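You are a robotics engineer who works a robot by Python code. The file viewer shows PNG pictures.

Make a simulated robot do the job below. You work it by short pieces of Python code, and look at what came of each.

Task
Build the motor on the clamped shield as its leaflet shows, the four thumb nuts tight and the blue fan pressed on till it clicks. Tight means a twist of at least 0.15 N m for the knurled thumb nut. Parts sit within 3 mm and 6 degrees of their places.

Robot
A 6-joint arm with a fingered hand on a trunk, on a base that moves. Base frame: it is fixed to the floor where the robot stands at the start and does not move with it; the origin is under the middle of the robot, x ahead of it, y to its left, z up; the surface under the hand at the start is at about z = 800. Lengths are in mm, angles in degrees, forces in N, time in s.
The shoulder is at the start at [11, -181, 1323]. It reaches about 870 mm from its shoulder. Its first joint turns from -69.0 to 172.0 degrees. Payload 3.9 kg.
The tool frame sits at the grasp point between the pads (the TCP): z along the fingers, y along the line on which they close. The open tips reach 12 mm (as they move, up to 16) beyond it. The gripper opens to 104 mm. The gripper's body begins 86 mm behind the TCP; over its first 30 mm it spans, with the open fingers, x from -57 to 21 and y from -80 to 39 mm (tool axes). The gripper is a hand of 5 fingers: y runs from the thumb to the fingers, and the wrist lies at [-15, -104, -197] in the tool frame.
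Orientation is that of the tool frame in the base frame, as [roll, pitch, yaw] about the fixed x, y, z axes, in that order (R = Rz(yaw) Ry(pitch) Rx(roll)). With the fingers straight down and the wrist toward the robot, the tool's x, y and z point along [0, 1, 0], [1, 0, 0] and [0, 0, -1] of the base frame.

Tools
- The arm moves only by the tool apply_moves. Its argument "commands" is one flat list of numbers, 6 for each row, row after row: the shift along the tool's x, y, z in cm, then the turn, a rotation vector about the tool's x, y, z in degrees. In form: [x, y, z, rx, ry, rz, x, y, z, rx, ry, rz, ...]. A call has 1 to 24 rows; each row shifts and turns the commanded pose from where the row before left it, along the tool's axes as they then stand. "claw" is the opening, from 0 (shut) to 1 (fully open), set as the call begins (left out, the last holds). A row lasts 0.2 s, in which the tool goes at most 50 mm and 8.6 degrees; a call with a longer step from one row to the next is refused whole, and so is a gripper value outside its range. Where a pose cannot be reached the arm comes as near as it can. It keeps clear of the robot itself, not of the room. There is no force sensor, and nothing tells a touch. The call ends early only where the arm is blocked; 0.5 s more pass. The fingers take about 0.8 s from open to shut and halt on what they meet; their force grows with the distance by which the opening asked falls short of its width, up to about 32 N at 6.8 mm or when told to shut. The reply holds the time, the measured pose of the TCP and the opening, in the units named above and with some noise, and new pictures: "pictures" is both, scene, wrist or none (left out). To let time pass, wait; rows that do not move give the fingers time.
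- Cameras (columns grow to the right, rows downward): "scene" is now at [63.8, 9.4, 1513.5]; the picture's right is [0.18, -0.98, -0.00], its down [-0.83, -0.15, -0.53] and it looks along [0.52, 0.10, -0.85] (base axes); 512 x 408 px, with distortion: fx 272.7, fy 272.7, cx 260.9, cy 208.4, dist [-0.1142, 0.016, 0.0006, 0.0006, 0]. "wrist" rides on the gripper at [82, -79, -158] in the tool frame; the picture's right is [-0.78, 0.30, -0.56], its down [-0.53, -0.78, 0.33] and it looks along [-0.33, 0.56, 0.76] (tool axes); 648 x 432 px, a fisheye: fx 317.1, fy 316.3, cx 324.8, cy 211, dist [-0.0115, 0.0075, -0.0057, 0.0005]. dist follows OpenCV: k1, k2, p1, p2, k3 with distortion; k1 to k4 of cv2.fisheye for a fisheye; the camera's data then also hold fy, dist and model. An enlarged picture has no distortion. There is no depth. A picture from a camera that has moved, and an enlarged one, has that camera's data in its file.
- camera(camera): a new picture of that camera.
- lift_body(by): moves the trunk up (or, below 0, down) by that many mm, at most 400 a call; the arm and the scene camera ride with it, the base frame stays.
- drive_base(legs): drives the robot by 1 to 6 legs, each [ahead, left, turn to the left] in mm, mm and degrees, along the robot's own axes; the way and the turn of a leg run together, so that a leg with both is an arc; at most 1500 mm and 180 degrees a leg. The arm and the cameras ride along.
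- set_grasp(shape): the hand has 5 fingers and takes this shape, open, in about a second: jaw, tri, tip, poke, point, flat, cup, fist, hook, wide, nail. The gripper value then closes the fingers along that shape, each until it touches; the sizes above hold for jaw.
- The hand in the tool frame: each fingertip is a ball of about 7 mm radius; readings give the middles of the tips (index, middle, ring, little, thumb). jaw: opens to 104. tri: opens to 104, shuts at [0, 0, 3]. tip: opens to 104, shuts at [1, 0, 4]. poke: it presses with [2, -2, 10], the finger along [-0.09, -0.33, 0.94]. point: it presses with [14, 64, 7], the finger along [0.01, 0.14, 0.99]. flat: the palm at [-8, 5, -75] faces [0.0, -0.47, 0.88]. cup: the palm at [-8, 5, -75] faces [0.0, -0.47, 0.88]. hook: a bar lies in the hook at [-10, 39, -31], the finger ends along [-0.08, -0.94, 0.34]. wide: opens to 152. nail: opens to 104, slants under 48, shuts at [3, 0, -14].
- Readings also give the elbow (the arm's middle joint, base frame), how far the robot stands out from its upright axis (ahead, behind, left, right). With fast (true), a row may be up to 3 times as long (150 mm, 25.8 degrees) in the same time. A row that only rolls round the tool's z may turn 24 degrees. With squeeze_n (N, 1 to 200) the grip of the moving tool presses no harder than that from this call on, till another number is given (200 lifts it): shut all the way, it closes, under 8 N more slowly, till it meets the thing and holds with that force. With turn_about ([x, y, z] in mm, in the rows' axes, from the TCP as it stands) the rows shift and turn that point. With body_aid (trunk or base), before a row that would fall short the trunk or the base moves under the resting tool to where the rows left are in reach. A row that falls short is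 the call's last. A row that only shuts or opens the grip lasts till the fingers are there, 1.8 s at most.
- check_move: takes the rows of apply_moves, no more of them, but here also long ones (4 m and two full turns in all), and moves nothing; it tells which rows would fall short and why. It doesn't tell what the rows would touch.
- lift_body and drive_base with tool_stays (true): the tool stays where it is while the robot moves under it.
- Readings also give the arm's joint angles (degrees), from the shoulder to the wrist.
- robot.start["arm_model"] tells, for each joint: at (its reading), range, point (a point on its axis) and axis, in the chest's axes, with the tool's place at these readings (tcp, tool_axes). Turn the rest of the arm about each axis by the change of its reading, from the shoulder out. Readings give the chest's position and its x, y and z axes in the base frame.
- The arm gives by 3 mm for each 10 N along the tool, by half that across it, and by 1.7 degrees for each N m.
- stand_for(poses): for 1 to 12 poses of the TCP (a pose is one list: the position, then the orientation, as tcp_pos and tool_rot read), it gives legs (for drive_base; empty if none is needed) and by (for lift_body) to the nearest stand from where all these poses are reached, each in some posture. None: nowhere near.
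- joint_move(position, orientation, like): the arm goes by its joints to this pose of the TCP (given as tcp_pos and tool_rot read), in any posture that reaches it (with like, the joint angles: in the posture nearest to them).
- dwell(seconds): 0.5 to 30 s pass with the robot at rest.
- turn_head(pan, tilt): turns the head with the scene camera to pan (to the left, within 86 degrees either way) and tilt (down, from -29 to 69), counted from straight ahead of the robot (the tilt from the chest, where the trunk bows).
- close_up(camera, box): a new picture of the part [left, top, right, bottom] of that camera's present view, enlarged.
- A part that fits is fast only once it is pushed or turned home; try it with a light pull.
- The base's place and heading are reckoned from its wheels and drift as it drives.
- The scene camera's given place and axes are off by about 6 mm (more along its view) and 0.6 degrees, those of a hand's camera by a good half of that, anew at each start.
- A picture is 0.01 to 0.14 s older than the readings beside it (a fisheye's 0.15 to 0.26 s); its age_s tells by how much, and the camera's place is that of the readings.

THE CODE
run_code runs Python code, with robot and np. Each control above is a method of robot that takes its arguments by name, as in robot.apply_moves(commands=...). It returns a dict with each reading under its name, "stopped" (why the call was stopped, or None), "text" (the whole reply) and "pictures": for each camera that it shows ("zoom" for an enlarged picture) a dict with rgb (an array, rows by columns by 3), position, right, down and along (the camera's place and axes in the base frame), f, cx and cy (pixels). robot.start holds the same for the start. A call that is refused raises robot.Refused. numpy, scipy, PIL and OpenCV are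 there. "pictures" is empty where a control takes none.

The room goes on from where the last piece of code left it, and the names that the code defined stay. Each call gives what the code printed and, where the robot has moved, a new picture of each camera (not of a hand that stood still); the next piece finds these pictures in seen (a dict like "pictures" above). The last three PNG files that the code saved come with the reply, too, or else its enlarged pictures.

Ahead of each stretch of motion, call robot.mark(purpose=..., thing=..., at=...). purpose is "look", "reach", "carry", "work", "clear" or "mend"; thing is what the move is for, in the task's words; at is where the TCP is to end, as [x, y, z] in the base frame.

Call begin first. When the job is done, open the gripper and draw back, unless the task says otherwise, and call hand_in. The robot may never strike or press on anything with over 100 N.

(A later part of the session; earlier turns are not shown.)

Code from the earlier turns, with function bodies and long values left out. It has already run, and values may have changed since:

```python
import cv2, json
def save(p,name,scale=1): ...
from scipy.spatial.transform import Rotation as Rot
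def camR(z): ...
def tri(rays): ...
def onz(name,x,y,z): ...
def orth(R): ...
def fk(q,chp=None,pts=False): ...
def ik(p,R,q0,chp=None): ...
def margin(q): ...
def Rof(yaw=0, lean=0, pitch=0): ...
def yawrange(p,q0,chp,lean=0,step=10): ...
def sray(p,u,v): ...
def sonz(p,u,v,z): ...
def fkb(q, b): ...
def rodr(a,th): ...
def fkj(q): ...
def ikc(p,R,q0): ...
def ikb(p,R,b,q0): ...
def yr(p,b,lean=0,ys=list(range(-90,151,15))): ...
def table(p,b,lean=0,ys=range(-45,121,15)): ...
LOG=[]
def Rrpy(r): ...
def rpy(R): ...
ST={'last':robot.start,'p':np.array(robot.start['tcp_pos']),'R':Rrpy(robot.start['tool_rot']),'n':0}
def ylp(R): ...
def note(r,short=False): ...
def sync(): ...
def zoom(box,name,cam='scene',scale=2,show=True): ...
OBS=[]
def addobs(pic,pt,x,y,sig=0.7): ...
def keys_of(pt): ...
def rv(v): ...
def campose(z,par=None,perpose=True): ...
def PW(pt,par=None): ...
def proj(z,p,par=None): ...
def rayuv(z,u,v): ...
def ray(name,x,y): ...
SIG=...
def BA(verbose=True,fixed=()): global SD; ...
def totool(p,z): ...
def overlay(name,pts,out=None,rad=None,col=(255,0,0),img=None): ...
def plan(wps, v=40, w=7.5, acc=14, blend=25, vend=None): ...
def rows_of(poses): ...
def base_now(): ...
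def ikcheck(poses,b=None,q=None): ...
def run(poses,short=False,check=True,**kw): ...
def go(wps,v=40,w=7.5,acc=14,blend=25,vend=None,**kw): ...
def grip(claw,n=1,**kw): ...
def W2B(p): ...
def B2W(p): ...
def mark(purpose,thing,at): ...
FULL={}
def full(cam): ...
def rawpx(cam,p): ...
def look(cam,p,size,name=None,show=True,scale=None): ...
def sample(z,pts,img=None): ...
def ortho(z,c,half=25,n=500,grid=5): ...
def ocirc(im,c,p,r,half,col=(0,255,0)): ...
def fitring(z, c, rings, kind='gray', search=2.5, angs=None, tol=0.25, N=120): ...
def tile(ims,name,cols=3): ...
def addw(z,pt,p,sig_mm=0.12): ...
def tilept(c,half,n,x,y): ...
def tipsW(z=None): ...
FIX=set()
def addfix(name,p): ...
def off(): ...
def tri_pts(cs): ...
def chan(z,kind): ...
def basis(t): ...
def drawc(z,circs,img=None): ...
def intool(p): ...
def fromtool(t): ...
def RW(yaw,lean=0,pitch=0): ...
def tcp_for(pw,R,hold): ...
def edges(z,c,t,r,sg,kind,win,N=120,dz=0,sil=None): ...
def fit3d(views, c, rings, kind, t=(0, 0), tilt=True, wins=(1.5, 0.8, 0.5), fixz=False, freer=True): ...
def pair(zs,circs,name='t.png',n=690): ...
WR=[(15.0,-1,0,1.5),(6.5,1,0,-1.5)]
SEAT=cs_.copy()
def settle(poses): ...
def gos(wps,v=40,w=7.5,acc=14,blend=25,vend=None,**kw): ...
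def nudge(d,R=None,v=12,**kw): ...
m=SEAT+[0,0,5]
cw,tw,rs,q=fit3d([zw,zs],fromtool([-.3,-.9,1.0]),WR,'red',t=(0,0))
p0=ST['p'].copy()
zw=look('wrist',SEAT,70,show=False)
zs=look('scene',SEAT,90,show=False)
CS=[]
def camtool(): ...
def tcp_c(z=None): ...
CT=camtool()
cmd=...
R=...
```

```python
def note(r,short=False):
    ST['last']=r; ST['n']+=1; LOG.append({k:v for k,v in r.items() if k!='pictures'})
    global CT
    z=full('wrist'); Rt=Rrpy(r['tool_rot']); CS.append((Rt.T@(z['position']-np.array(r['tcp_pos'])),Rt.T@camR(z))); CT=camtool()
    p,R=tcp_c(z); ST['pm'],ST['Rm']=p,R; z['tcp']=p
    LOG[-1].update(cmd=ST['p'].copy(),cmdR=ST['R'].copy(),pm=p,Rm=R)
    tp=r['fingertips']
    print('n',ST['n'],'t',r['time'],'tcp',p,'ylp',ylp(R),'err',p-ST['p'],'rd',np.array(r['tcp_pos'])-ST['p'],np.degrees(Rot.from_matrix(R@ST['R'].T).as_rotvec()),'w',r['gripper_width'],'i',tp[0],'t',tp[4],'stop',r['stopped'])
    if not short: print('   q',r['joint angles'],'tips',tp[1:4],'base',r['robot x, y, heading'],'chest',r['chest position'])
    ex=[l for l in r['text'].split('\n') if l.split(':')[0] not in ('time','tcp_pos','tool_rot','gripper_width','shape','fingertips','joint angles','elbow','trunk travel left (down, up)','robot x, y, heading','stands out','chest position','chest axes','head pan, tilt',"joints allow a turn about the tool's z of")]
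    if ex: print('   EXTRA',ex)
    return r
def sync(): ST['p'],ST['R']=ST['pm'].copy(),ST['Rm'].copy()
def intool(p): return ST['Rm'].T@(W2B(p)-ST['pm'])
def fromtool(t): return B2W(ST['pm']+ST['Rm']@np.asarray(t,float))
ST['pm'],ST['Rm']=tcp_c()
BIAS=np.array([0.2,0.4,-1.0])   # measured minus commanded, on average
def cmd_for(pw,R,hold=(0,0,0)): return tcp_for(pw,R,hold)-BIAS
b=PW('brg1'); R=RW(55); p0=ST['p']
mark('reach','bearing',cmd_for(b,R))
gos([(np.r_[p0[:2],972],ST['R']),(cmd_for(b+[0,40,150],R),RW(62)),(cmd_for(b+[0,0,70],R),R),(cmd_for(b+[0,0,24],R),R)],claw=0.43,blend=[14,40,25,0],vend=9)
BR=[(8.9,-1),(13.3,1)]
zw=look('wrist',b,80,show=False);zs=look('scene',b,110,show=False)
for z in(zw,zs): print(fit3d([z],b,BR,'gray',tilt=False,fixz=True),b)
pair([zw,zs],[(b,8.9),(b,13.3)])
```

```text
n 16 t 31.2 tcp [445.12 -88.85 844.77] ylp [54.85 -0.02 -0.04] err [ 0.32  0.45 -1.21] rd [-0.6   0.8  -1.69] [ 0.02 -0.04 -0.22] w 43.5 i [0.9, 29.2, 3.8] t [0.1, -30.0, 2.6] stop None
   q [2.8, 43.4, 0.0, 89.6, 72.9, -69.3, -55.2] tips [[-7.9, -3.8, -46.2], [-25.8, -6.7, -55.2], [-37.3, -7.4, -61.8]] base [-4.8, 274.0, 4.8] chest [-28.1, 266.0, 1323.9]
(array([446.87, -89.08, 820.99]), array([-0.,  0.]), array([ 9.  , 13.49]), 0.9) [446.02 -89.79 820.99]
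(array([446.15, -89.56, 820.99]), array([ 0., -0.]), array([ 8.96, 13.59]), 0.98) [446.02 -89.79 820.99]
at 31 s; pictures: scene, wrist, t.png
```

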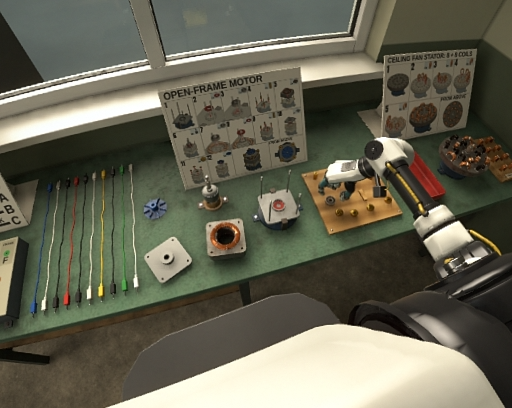

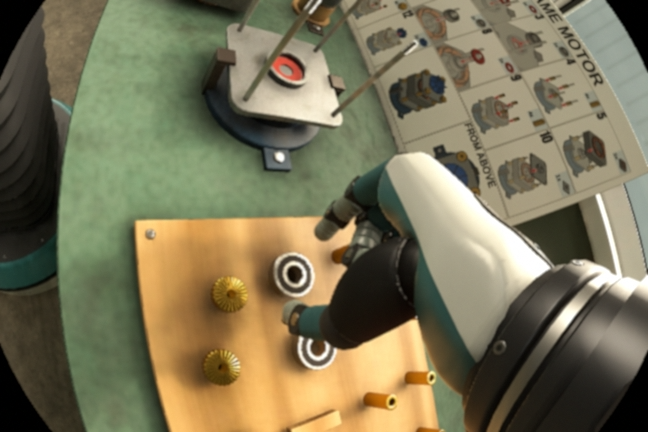

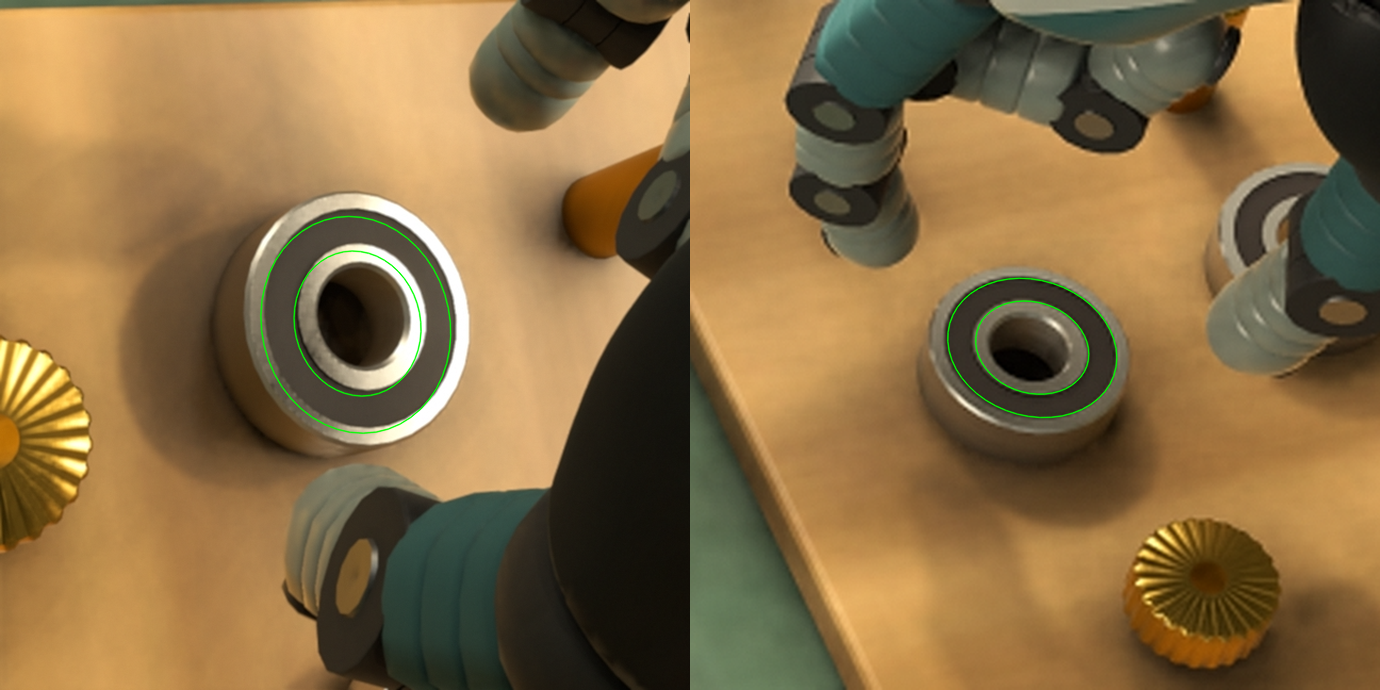

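```python
b=np.array([446.4,-89.4,821.0])
gos([(cmd_for(b,R,(0.2,-0.4,0)),R)],v=14,acc=7,vend=4,short=True)
grip(0,squeeze_n=7)
zw=look('wrist',b,80,show=False);zs=look('scene',b,110,show=False)
for z in(zw,zs): print(fit3d([z],b,BR,'gray',tilt=False,fixz=True),b)
pair([zw,zs],[(b,8.9),(b,13.3)])
```

```text
n 17 t 32.5 tcp [444.69 -89.52 821.72] ylp [54.94 -0.09 -0.06] err [-0.87 -0.83 -0.28] rd [-0.57  0.49  0.1 ] [-0.   -0.11 -0.13] w 43.2 i [0.9, 29.2, 3.8] t [0.1, -30.0, 2.6] stop None
n 18 t 33.3 tcp [445.31 -88.35 822.68] ylp [54.97 -0.19 -0.16] err [-0.26  0.34  0.68] rd [-0.97  0.09  0.5 ] [ 0.02 -0.24 -0.11] w 27.7 i [0.8, 21.2, 4.3] t [-0.5, -23.1, 4.0] stop None
   q [4.2, 40.4, 0.0, 85.3, 71.2, -69.0, -58.9] tips [[-7.9, -3.8, -46.2], [-25.8, -6.7, -55.2], [-37.3, -7.4, -61.8]] base [-4.8, 274.0, 4.8] chest [-29.3, 267.0, 1322.2]
(array([447.51, -89.27, 821.  ]), array([-0.,  0.]), array([ 9.06, 13.61]), 0.8) [446.4 -89.4 821. ]
(array([446.27, -89.16, 821.  ]), array([ 0.  , -0.01]), array([ 8.98, 13.58]), 0.98) [446.4 -89.4 821. ]
at 33 s; pictures: scene, wrist, t.png
```

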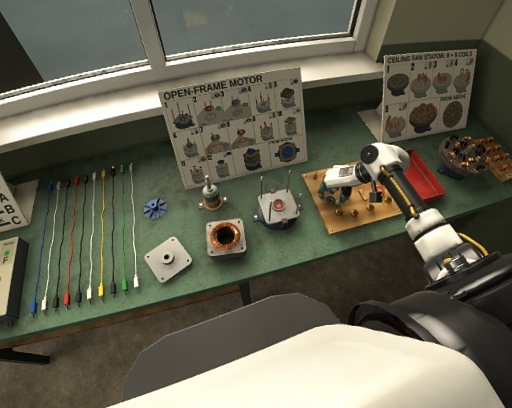

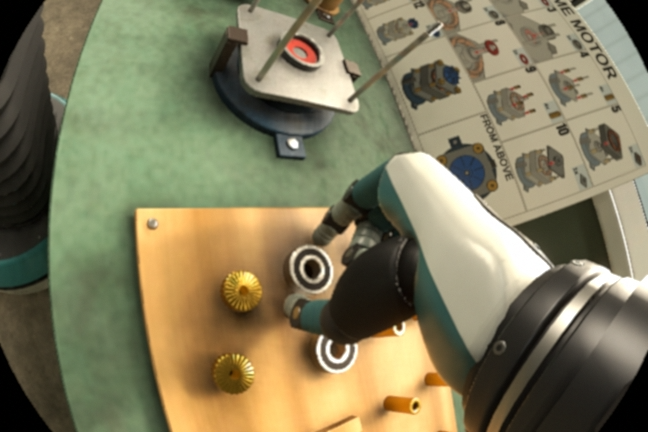

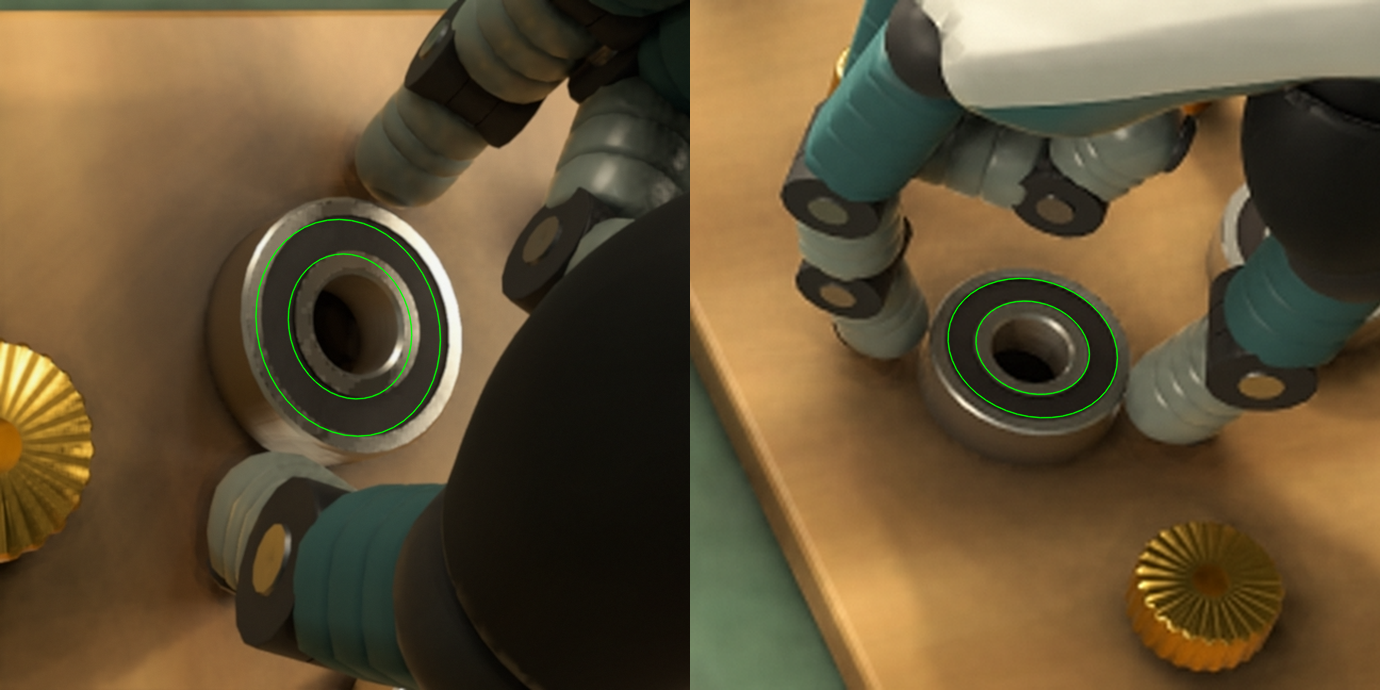

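```python
HOLD=np.array([-0.3,-0.6,1.3])  # centre of the bearing's top face in the tool frame
R=RW(73); p0=ST['p']
mark('carry','bearing',cmd_for(SEAT+[0,0,10],R,HOLD))
gos([(p0+[0,0,50],ST['R']),(cmd_for(np.array([452,-40,972]),R),RW(64)),(cmd_for(np.r_[SEAT[:2],972],R,HOLD),R),(cmd_for(SEAT+[0,0,22],R,HOLD),R)],v=36,acc=8,blend=[20,30,22,0],vend=8)
def meas_b(c,size=75):
    zw=look('wrist',c,size,show=False);zs=look('scene',c,size*1.25,show=False)
    c0=tri_pts([(campose(z)[0],fitring(z,c,BR,'gray',search=3)[0]) for z in(zw,zs)])
    cw,tw,rs,q=fit3d([zw,zs],c0[0],BR,'gray'); print('bearing',cw,tw,rs,q,c0[1],'tool',intool(cw)); return zw,zs,cw,tw
zw,zs,cw,tw=meas_b(fromtool(HOLD))
for z in (zw,zs): print(fit3d([z],SEAT,[(20.4,0),(17.3,0)],'log',tilt=False,fixz=True,freer=False,wins=(1.2,.6,.4)))
pair([zw,zs],[(cw,9,tw),(cw,13.5,tw),(SEAT,20.4),(SEAT,17.3)])
```

```text
n 19 t 36.9 tcp [456.88  77.18 871.01] ylp [72.99  0.11 -0.13] err [-0.12  0.86 -1.14] rd [-0.7   1.28 -0.04] [ 0.16  0.07 -0.09] w 25.5 i [0.3, 20.7, 3.8] t [0.4, -22.4, 2.2] stop None
   q [12.1, 18.9, 0.0, 98.9, 52.7, -92.2, -58.3] tips [[-8.3, -2.6, -58.4], [-24.8, -4.4, -64.8], [-37.6, -5.4, -70.1]] base [-4.8, 274.0, 4.8] chest [-29.4, 267.2, 1323.1]
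bearing [458.77  76.17 870.06] [-1.02  2.17] [ 9.   13.55] 0.57 [0.19, 0.19] tool [-0.64  0.1   0.95]
(array([459.02,  75.03, 847.84]), array([-0.,  0.]), array([20.4, 17.3]), 0.32)
(array([458.94,  75.61, 847.84]), array([-0., -0.]), array([20.41, 17.3 ]), 0.42)
at 37 s; pictures: scene, wrist, t.png
```

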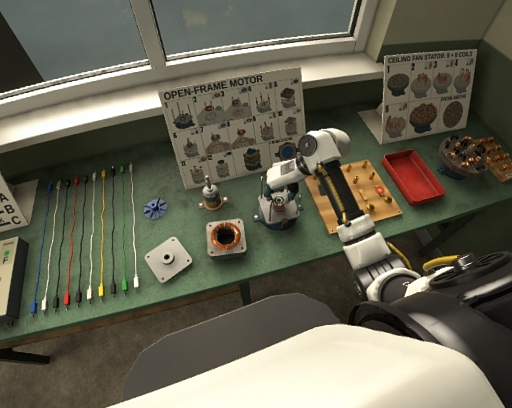

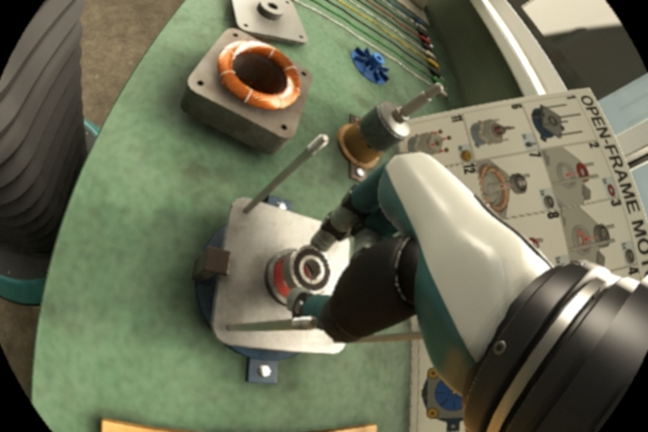

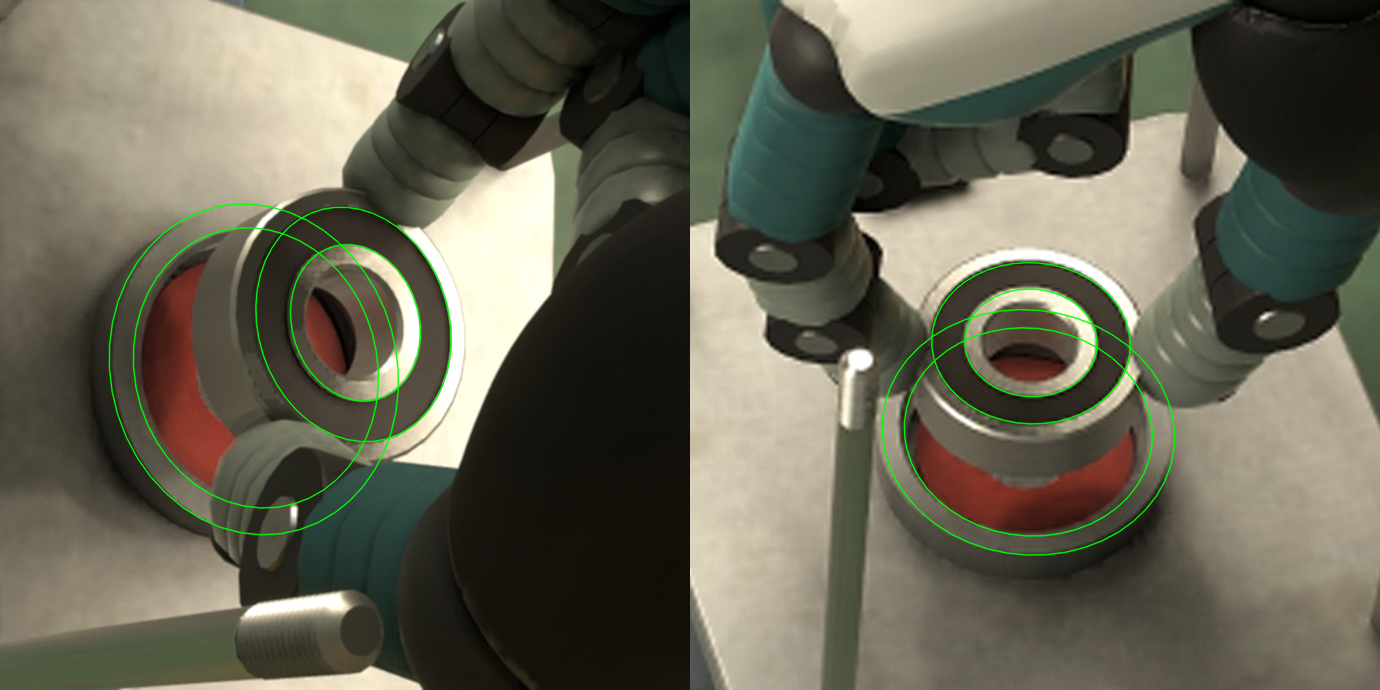

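```python
SEAT=np.array([458.9,75.35,847.85])
nudge([0.35,-0.5,-13.3],v=6,short=True)
zw,zs,cw,tw=meas_b(fromtool([-.6,.1,1]))
pair([zw,zs],[(cw,9,tw),(cw,13.5,tw),(SEAT,20.4),(SEAT,17.3)])
```

```text
n 20 t 37.9 tcp [456.44  77.03 858.15] ylp [72.95  0.04 -0.09] err [-0.91  1.21 -0.69] rd [-1.15  0.98 -0.64] [ 0.1   0.01 -0.13] w 25.5 i [0.3, 20.7, 3.8] t [0.4, -22.4, 2.2] stop None
bearing [458.01  75.78 857.76] [-0.76  1.03] [ 8.99 13.5 ] 0.7 [0.11, 0.11] tool [-0.41 -0.23  0.39]
at 38 s; pictures: scene, wrist, t.png
```

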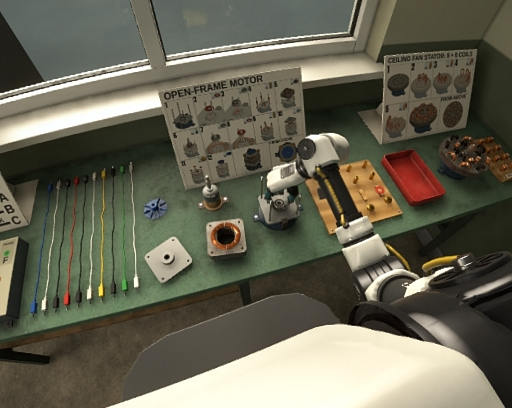

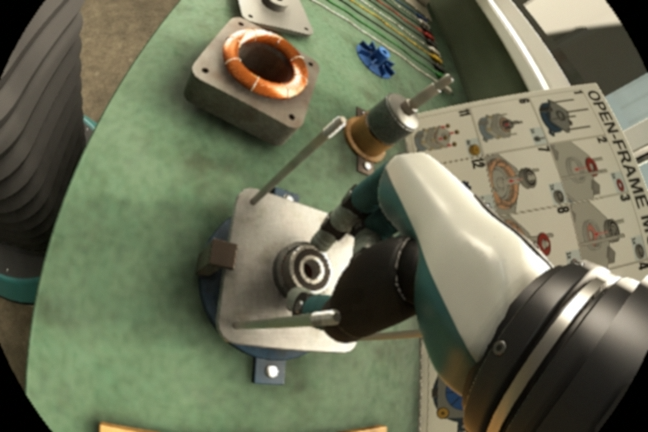

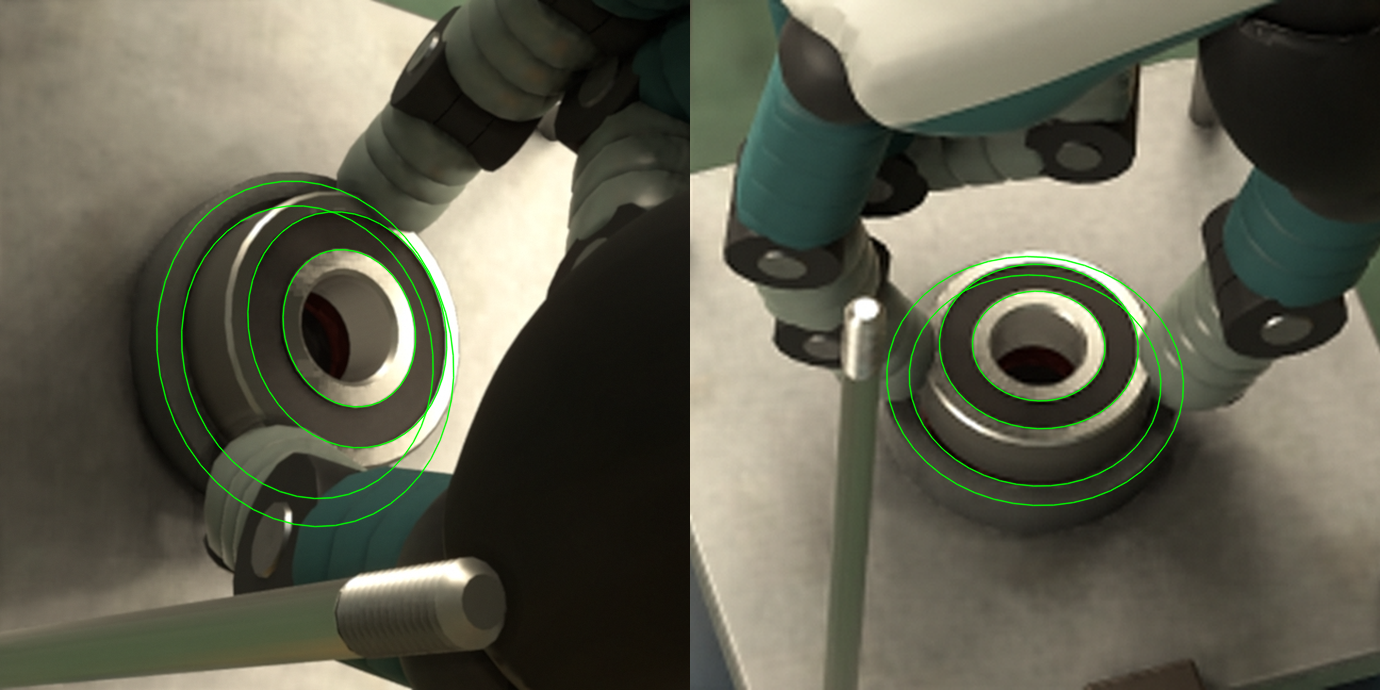

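```python
p1=ST['p']+[0.7,-0.4,-1.8]; R=ST['R']
run([(p1,R)],short=True)
mark('clear','bearing',p1+[0,0,14])
run([(p1,R),(p1,R),(p1+[0,0,5],R),(p1+[0,0,13],R),(p1+[0,0,14],R),(p1+[0,0,14],R)],claw=0.40,short=True)
zw,zs,cw,tw=meas_b(SEAT+[0,0,6])
pair([zw,zs],[(cw,9,tw),(cw,13.5,tw)])
```

```text
n 21 t 38.3 tcp [457.31  76.88 856.84] ylp [72.96  0.03 -0.15] err [-0.74  1.46 -0.21] rd [-0.55  0.98 -0.34] [ 0.15 -0.02 -0.11] w 25.7 i [0.3, 20.7, 3.8] t [0.4, -22.4, 2.2] stop None
n 22 t 40.5 tcp [457.14  76.04 869.96] ylp [72.88 -0.05 -0.07] err [-0.91  0.63 -1.08] rd [ 0.65  0.78 -0.64] [ 0.05 -0.07 -0.19] w 42.0 i [-0.2, 29.4, 3.4] t [-0.6, -29.8, 3.6] stop None
bearing [459.07  74.83 852.39] [-0.47  1.38] [ 9.05 13.6 ] 0.72 [0.18, 0.18] tool [-0.73 -0.11 17.58]
at 41 s; pictures: scene, wrist, t.png
```

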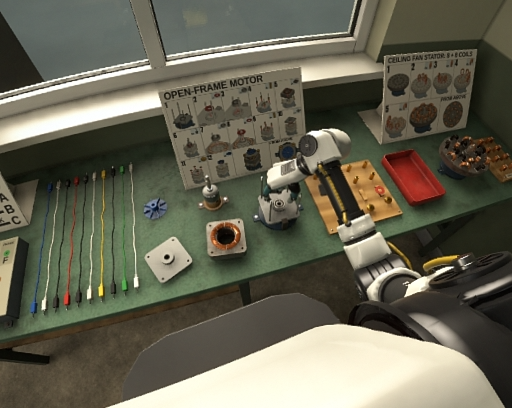

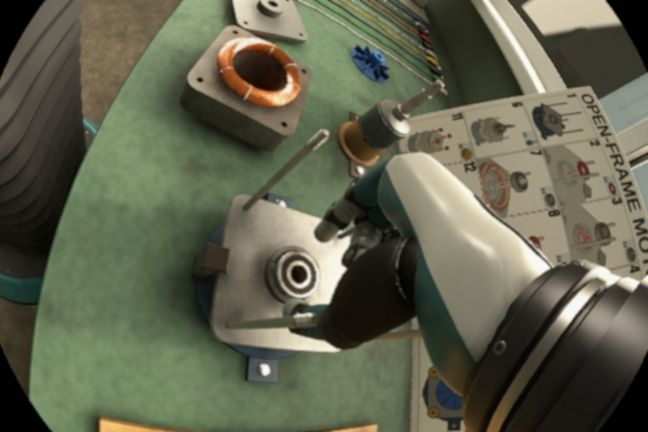

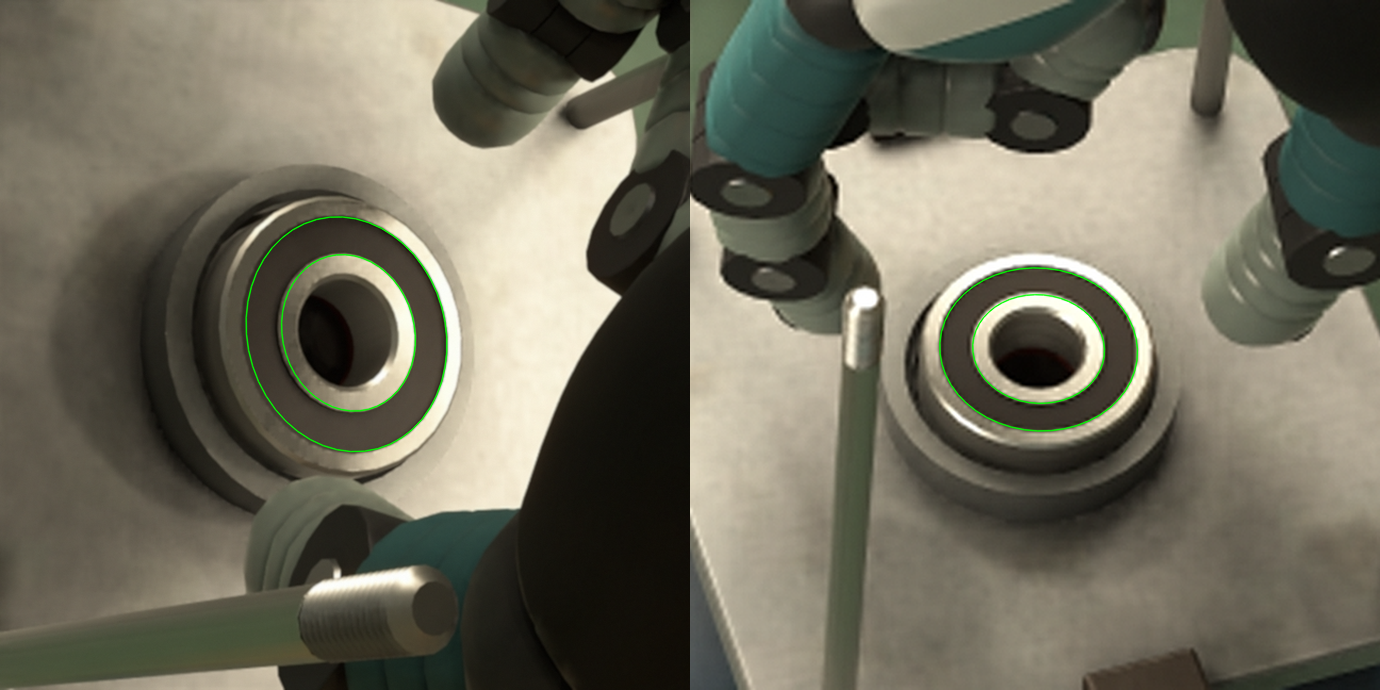

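```python
b=base_now(); print(b)
print('yaw -90..150')
for nm,dz in [('sp1',-5),('sp2',-5),('sp5',-5),('sp6',-5),('sp3',-5),('sp7',-5),('sp4',-5),('sp8',-5),('sp5',130),('sp2',60),('rodFL_top',30),('rodFL_top',-75),('rodNL_top',30),('rodNL_top',-75),('rodFR_top',30),('rodFR_top',-75),('rodNR_top',30),('rodNR_top',-75)]:
    if nm=='sp4': p=np.array([543,-260,837.])
    else: p=PW(nm)
    print('%10s %4d'%(nm,dz),*[yr(W2B(p)+[0,0,dz],b,l)+'  ' for l in (0,20)],PW(nm) if nm!='sp4' else '')
```

```text
(-4.8, 274.5, 5.1, 1.199999999999818)
yaw -90..150
       sp1   -5 ###########......   #########........   [543.69 -79.88 837.08]
       sp2   -5 ##########.......   ########.........   [ 543.48 -139.79  837.08]
       sp5   -5 #############....   ##########.......   [493.59 -79.59 837.08]
       sp6   -5 ###########+.....   #########........   [ 493.4  -139.82  837.08]
       sp3   -5 #########........   ######+..........   [ 543.11 -200.25  837.08]
       sp7   -5 ##########.......   ########.........   [ 493.34 -199.83  837.08]
       sp4   -5 +######..........   #####............   
       sp8   -5 ########+........   ######...........   [ 493.38 -260.07  837.08]
       sp5  130 #############....   ###########+.....   [493.59 -79.59 837.08]
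       sp2   60 ###########......   ########+........   [ 543.48 -139.79  837.08]
 rodFL_top   30 ############+....   ++#########+.....   [498.81 115.37 939.28]
 rodFL_top  -75 ##############+..   #############....   [498.81 115.37 939.28]
 rodNL_top   30 .....+######+....   ....#######+.....   [418.73 115.34 939.28]
 rodNL_top  -75 ++++##########...   ..+#########+....   [418.73 115.34 939.28]
 rodFR_top   30 #############....   ###########+.....   [498.55  35.27 939.28]
 rodFR_top  -75 ##############+..   ############+....   [498.55  35.27 939.28]
 rodNR_top   30 +############+...   ############.....   [418.46  35.62 939.28]
 rodNR_top  -75 ##############...   ############+....   [418.46  35.62 939.28]
at 41 s; pictures: none, as the robot has not moved
```

```python
PIN=np.array([0.2,-0.4,3.6])   # middle between the two fingertips, tool frame
BIAS=np.array([-0.3,0.6,-0.9])
sp=PW('sp5'); R=RW(35,20); p0=ST['p']
mark('reach','spacer',cmd_for(sp-[0,0,7],R,PIN))
gos([(np.r_[p0[:2],972],ST['R']),(cmd_for(np.array([485,-30,968]),R,PIN),RW(50,12)),(cmd_for(sp+[0,0,60],R,PIN),R),(cmd_for(sp+[0,0,14],R,PIN),R)],claw=0.26,blend=[14,40,25,0],vend=9)
SR=[(5.6,-1),(3.5,1)]
zw=look('wrist',sp,50,show=False);zs=look('scene',sp,90,show=False)
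for z in(zw,zs): print(fitring(z,sp,SR,'gray'),sp)
pair([zw,zs],[(sp,5.8),(sp,3.3),(sp-[0,0,26],5.8)])
```

```text
n 23 t 44.2 tcp [491.96 -80.25 853.67] ylp [35.23 19.86 -0.23] err [-2.03 -0.09 -1.62] rd [-1.19 -0.04 -1.49] [ 0.01 -0.26  0.08] w 25.5 i [0.2, 19.6, 4.3] t [-0.4, -21.9, 2.7] stop None
   q [19.7, 37.6, 0.0, 69.2, 73.6, -76.9, -39.8] tips [[-9.3, -4.0, -46.6], [-24.7, -7.2, -56.1], [-35.5, -8.6, -62.4]] base [-4.8, 274.0, 4.8] chest [-26.8, 265.5, 1322.8]
(array([492.39, -78.51, 837.08]), array([5.58, 3.65]), 0.7625) [493.59 -79.59 837.08]
(array([494.17, -77.92, 837.08]), array([5.72, 3.71]), 0.3875) [493.59 -79.59 837.08]
at 44 s; pictures: scene, wrist, t.png
```

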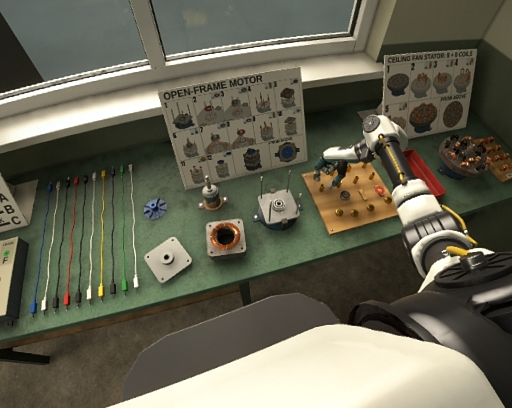

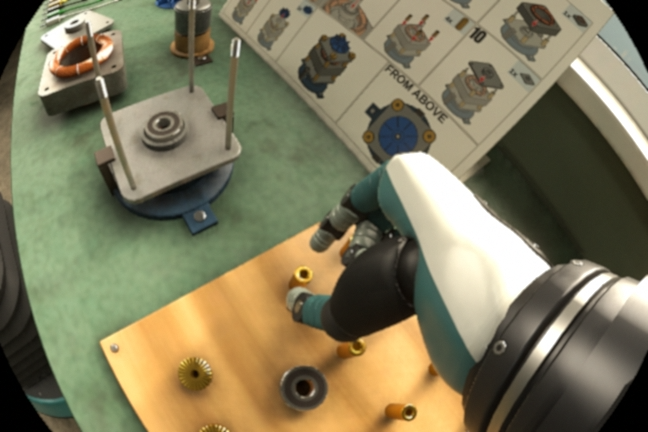

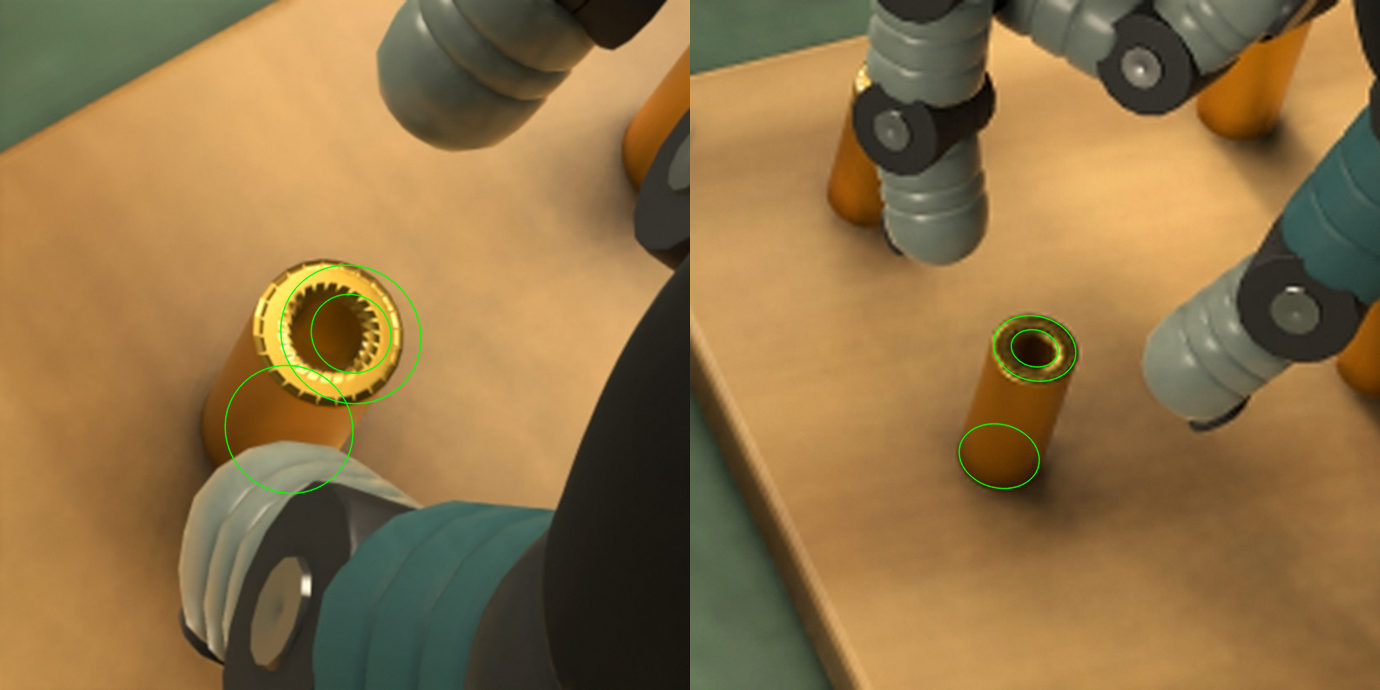

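```python
def tiles(cam,items,name='t.png',n=330,cols=4):
    ims=[];out=[]
    for pt,half in items:
        p=PW(pt) if isinstance(pt,str) else np.asarray(pt,float); z=look(cam,p,half*3,show=False)
        if z is None: continue
        im=ortho(z,p,half,n); ocirc(im,p,p,0.3,half); cv2.putText(im,str(pt)[:14],(12,24),0,0.6,(255,255,0),1); ims.append(im); out.append((pt,half,z,p))
    tile(ims,name,cols); return out
def crops(cam,items,name='t.png',n=330,cols=4):
    # plain crops centred on the predicted pixel; half = mm from centre to edge
    ims=[];out=[]
    for pt,half in items:
        p=PW(pt) if isinstance(pt,str) else np.asarray(pt,float); z=look(cam,p,max(half*3,30 if cam=='wrist' else 80),show=False)
        if z is None: continue
        o,R=campose(z); d=(p-o)/np.linalg.norm(p-o); e1=np.cross(d,[0,0,1.]);e1/=np.linalg.norm(e1);e2=np.cross(d,e1)
        g=np.linspace(-half,half,n); G=p+g[None,:,None]*e1+g[:,None,None]*e2
        im=np.clip(sample(z,G),0,255).astype(np.uint8); c=(n-1)//2
        for a,b in(((c,0),(c,10)),((0,c),(10,c)),((c,n-11),(c,n-1)),((n-11,c),(n-1,c))): cv2.line(im,a,b,(0,255,255),1)
        cv2.circle(im,(c,c),2,(0,255,0),1); cv2.putText(im,str(pt)[:14],(12,24),0,0.6,(255,255,0),1); ims.append(im); out.append((pt,z,G))
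    tile(ims,name,cols); return out
def addcrop(C,clicks,n=330,cols=4,sig=0.15):
    for x,y in clicks:
        pt,z,G=C[int(y//n)*cols+int(x//n)]; addw(z,pt,G[int(y%n),int(x%n)],sig)
C1=crops('wrist',[('sp5',9),('sp6',9),('sp7',9),('n1',14),('brg2',20),('bscrew2',8),('screwR',9),('rodFR_top',7),('rodNR_top',7),('rodFL_top',7),('rodNL_top',7),('rodNR_b',7)])
C2=crops('scene',[('sp5',9),('n2',14),('n3',14),('n1',14),('brg2',20),('bscrew2',8),('bscrew1',9),('rodFR_top',7),('rodNR_top',7),('rodFL_top',7),('rodNL_top',7),('bscrew3',7)],'t2.png')
```

```text
at 44 s; pictures: t.png, t2.png
```

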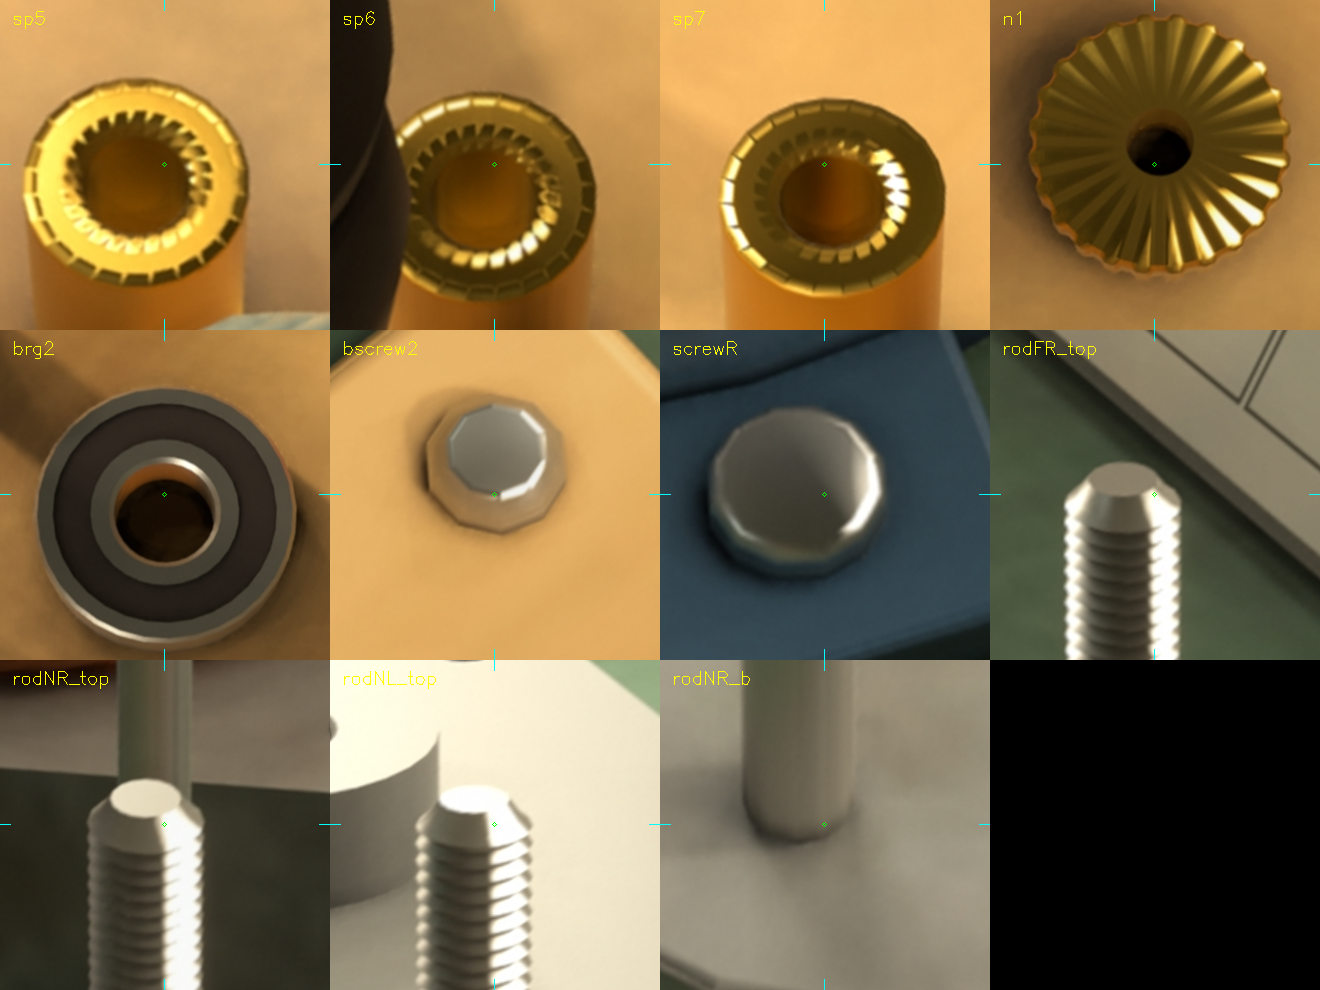

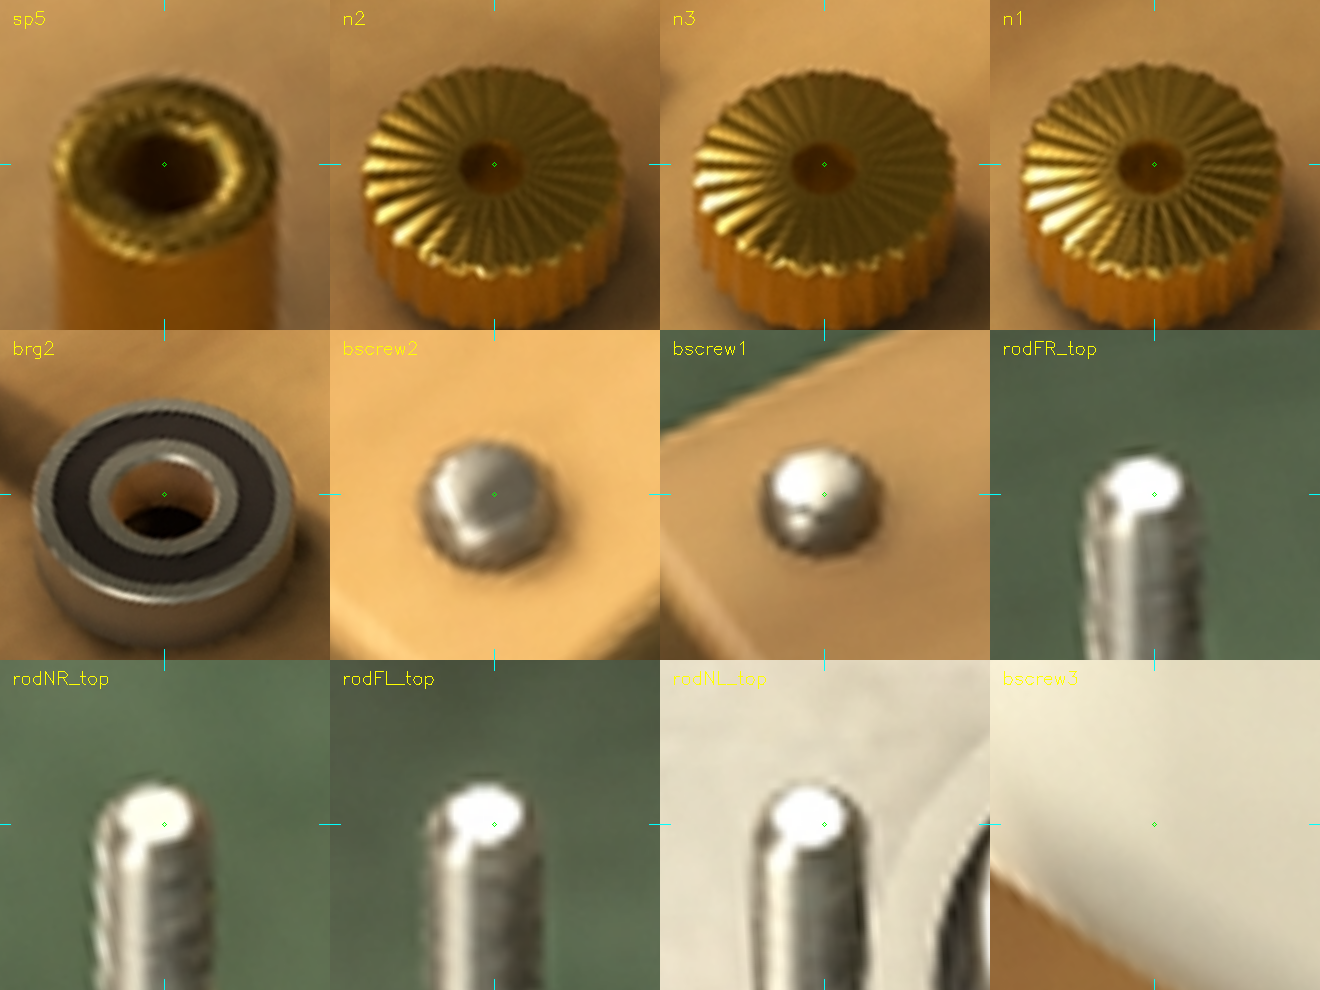

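```python
addcrop(C1,[(137,180),(484,194),(833,194),(1160,143),(165,512),(497,452),(796,478),(1121,479),(146,798),(474,799),(798,808)])
addcrop(C2,[(166,165),(491,167),(823,168),(1151,167),(164,496),(489,490),(821,485),(1145,484),(156,813),(485,815),(809,816)])
OBS[:]=[(o[0],o[1],o[2],o[3],o[4]*1.5) if o[3][:6] in('bscrew','screwR','screwL') and o[4]<1.01 else o for o in OBS]
SIG['p:wrist']=[.45,.45,.45,.1,.1,.1]
BA(True,FIX)
```

```text
BA rms 0.48 worst [('w_a', 'rodNL_top', np.float64(2.3)), ('w1_ba', 'sp1', np.float64(2.0)), ('w3_32', 'fix_i3', np.float64(1.8)), ('w23_79', 'rodNR_b', np.float64(1.7))]
   m:scene [-4.82  2.16  8.12  0.51  0.01 -0.77] +- [1.26 1.08 1.85 0.07 0.1  0.11]
   m:wrist [ 5.84 -0.94 -2.07 -0.14  0.1   0.25] +- [0.66 0.57 1.08 0.09 0.08 0.11]
   p:scene:0 [ 0.    0.09  0.04  0.01 -0.01  0.03] +- [0.28 0.28 0.28 0.04 0.03 0.04]
   p:scene:10 [ 0.01 -0.01 -0.02  0.01  0.01 -0.03] +- [0.28 0.28 0.29 0.04 0.03 0.04]
   p:scene:11 [-0.06 -0.01  0.   -0.01  0.01 -0.01] +- [0.28 0.28 0.29 0.04 0.03 0.04]
   p:scene:23 [-0.06 -0.04 -0.06  0.01  0.02  0.01] +- [0.28 0.28 0.28 0.03 0.03 0.04]
   p:scene:3 [ 0.05  0.02  0.02  0.   -0.02  0.01] +- [0.29 0.29 0.3  0.04 0.04 0.05]
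   p:wrist:0 [ 0.26 -0.01 -0.01 -0.03 -0.07  0.05] +- [0.4  0.41 0.34 0.07 0.07 0.06]
   p:wrist:1 [ 0.02 -0.22 -1.07 -0.1   0.04 -0.01] +- [0.32 0.32 0.3  0.07 0.08 0.06]
   p:wrist:10 [-0.03 -0.18 -0.19  0.05  0.02 -0.01] +- [0.34 0.32 0.36 0.07 0.08 0.07]
   p:wrist:11 [-0.12  0.59  1.32  0.    0.07 -0.  ] +- [0.31 0.29 0.34 0.08 0.08 0.09]
   p:wrist:23 [ 0.39 -0.27 -0.01 -0.03 -0.07  0.03] +- [0.36 0.35 0.29 0.07 0.07 0.06]
   p:wrist:3 [-0.2  -0.53 -0.1   0.    0.03 -0.06] +- [0.35 0.34 0.33 0.09 0.1  0.07]
   s:1 [ 1.46 -1.77  0.02] +- [0.58 0.54 0.06]
   xy:brg1 [446.15 -89.8 ] +- [0.54 0.47]
   xy:brg2 [ 452.   -142.85] +- [0.5  0.44]
   xy:bscrew1 [563.15 -55.01] +- [0.71 0.63]
   xy:bscrew2 [353.45 -54.51] +- [0.56 0.51]
   xy:bscrew3 [ 352.76 -284.35] +- [0.57 0.54]
   xy:bscrew4 [ 562.4  -284.93] +- [0.91 0.74]
   xy:hub [396.75 409.93] +- [1.5  1.61]
   xy:n1 [397.7  -96.97] +- [0.51 0.45]
   xy:n2 [ 383.5  -139.95] +- [0.48 0.43]
   xy:n3 [ 386.92 -197.07] +- [0.47 0.42]
   xy:n4 [ 396.31 -266.8 ] +- [0.51 0.46]
   xy:rodFL [498.84 114.89] +- [0.86 0.75]
   xy:rodFR [498.59  34.95] +- [0.72 0.63]
   xy:rodNL [418.92 114.98] +- [0.84 0.73]
   xy:rodNR [418.71  35.16] +- [0.69 0.59]
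   xy:screwL [458.81 143.1 ] +- [1.13 0.84]
   xy:screwR [458.46   7.22] +- [0.67 0.6 ]
   xy:seat [458.21  74.43] +- [256.33  59.58]
   xy:shhFL [416.57 462.69] +- [1.68 1.75]
   xy:shhFR [449.2  389.59] +- [1.5  1.52]
   xy:shhNL [343.6  429.99] +- [1.56 1.62]
   xy:shhNR [376.09 357.11] +- [1.37 1.41]
   xy:sp1 [543.66 -79.95] +- [0.67 0.58]
   xy:sp2 [ 543.29 -139.79] +- [0.64 0.56]
   xy:sp3 [ 542.87 -200.13] +- [0.67 0.61]
   xy:sp5 [493.4 -79.8] +- [0.58 0.5 ]
   xy:sp6 [ 493.3 -139.8] +- [0.54 0.47]
   xy:sp7 [ 493.15 -199.71] +- [0.53 0.48]
   xy:sp8 [ 493.11 -259.87] +- [0.59 0.51]
   xy:sthFL [447.85 277.58] +- [1.21 1.1 ]
   xy:sthFR [437.05 198.37] +- [1.04 0.89]
   xy:sthNL [368.7 288.6] +- [1.2  1.12]
   xy:sthNR [357.89 209.19] +- [1.03 0.94]
   xy:w1 [ 443.05 -202.29] +- [0.49 0.42]
   xy:w2 [ 438.07 -259.75] +- [0.51 0.45]
   z:brg [822.14] +- [1.09]
   z:bscrew [814.18] +- [1.09]
   z:hub [826.26] +- [1.54]
   z:nut [824.95] +- [1.07]
   z:rod_b [842.16] +- [1.07]
   z:rod_top [940.61] +- [1.08]
   z:screwL [811.19] +- [1.75]
   z:screwR [810.94] +- [1.15]
   z:seat [848.09] +- [964.75]
   z:shh [814.98] +- [1.48]
   z:sp [838.22] +- [1.08]
   z:sth [844.72] +- [1.24]
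   z:wash [821.17] +- [1.09]
at 44 s; pictures: none, as the robot has not moved
```

```python
sp=PW('sp5'); R=RW(35,20)
BIAS=np.array([-0.6,0.4,-1.0])
go([(cmd_for(sp-[0,0,7],R,PIN)+[0.5,0.1,0],R)],v=12,acc=7,vend=5,short=True)
grip(0,squeeze_n=6,short=True)
zs=look('scene',sp,90,show=False); pair([zs],[(sp,6),(sp-[0,0,26],6)],'t2.png')
```

```text
n 24 t 45.2 tcp [492.85 -79.07 834.14] ylp [35.19 19.77 -0.12] err [-1.28  0.22 -1.39] rd [-0.13  0.48 -1.73] [-0.12 -0.23  0.16] w 25.5 i [0.2, 19.6, 4.3] t [-0.4, -21.9, 2.7] stop None
n 25 t 46.8 tcp [493.19 -79.51 834.4 ] ylp [35.19 19.73 -0.16] err [-0.94 -0.23 -1.14] rd [ 0.17 -0.02 -1.43] [-0.13 -0.28  0.16] w 9.0 i [0.8, 9.0, 4.3] t [0.1, -13.2, 2.9] stop None
at 47 s; pictures: scene, wrist, t2.png
```

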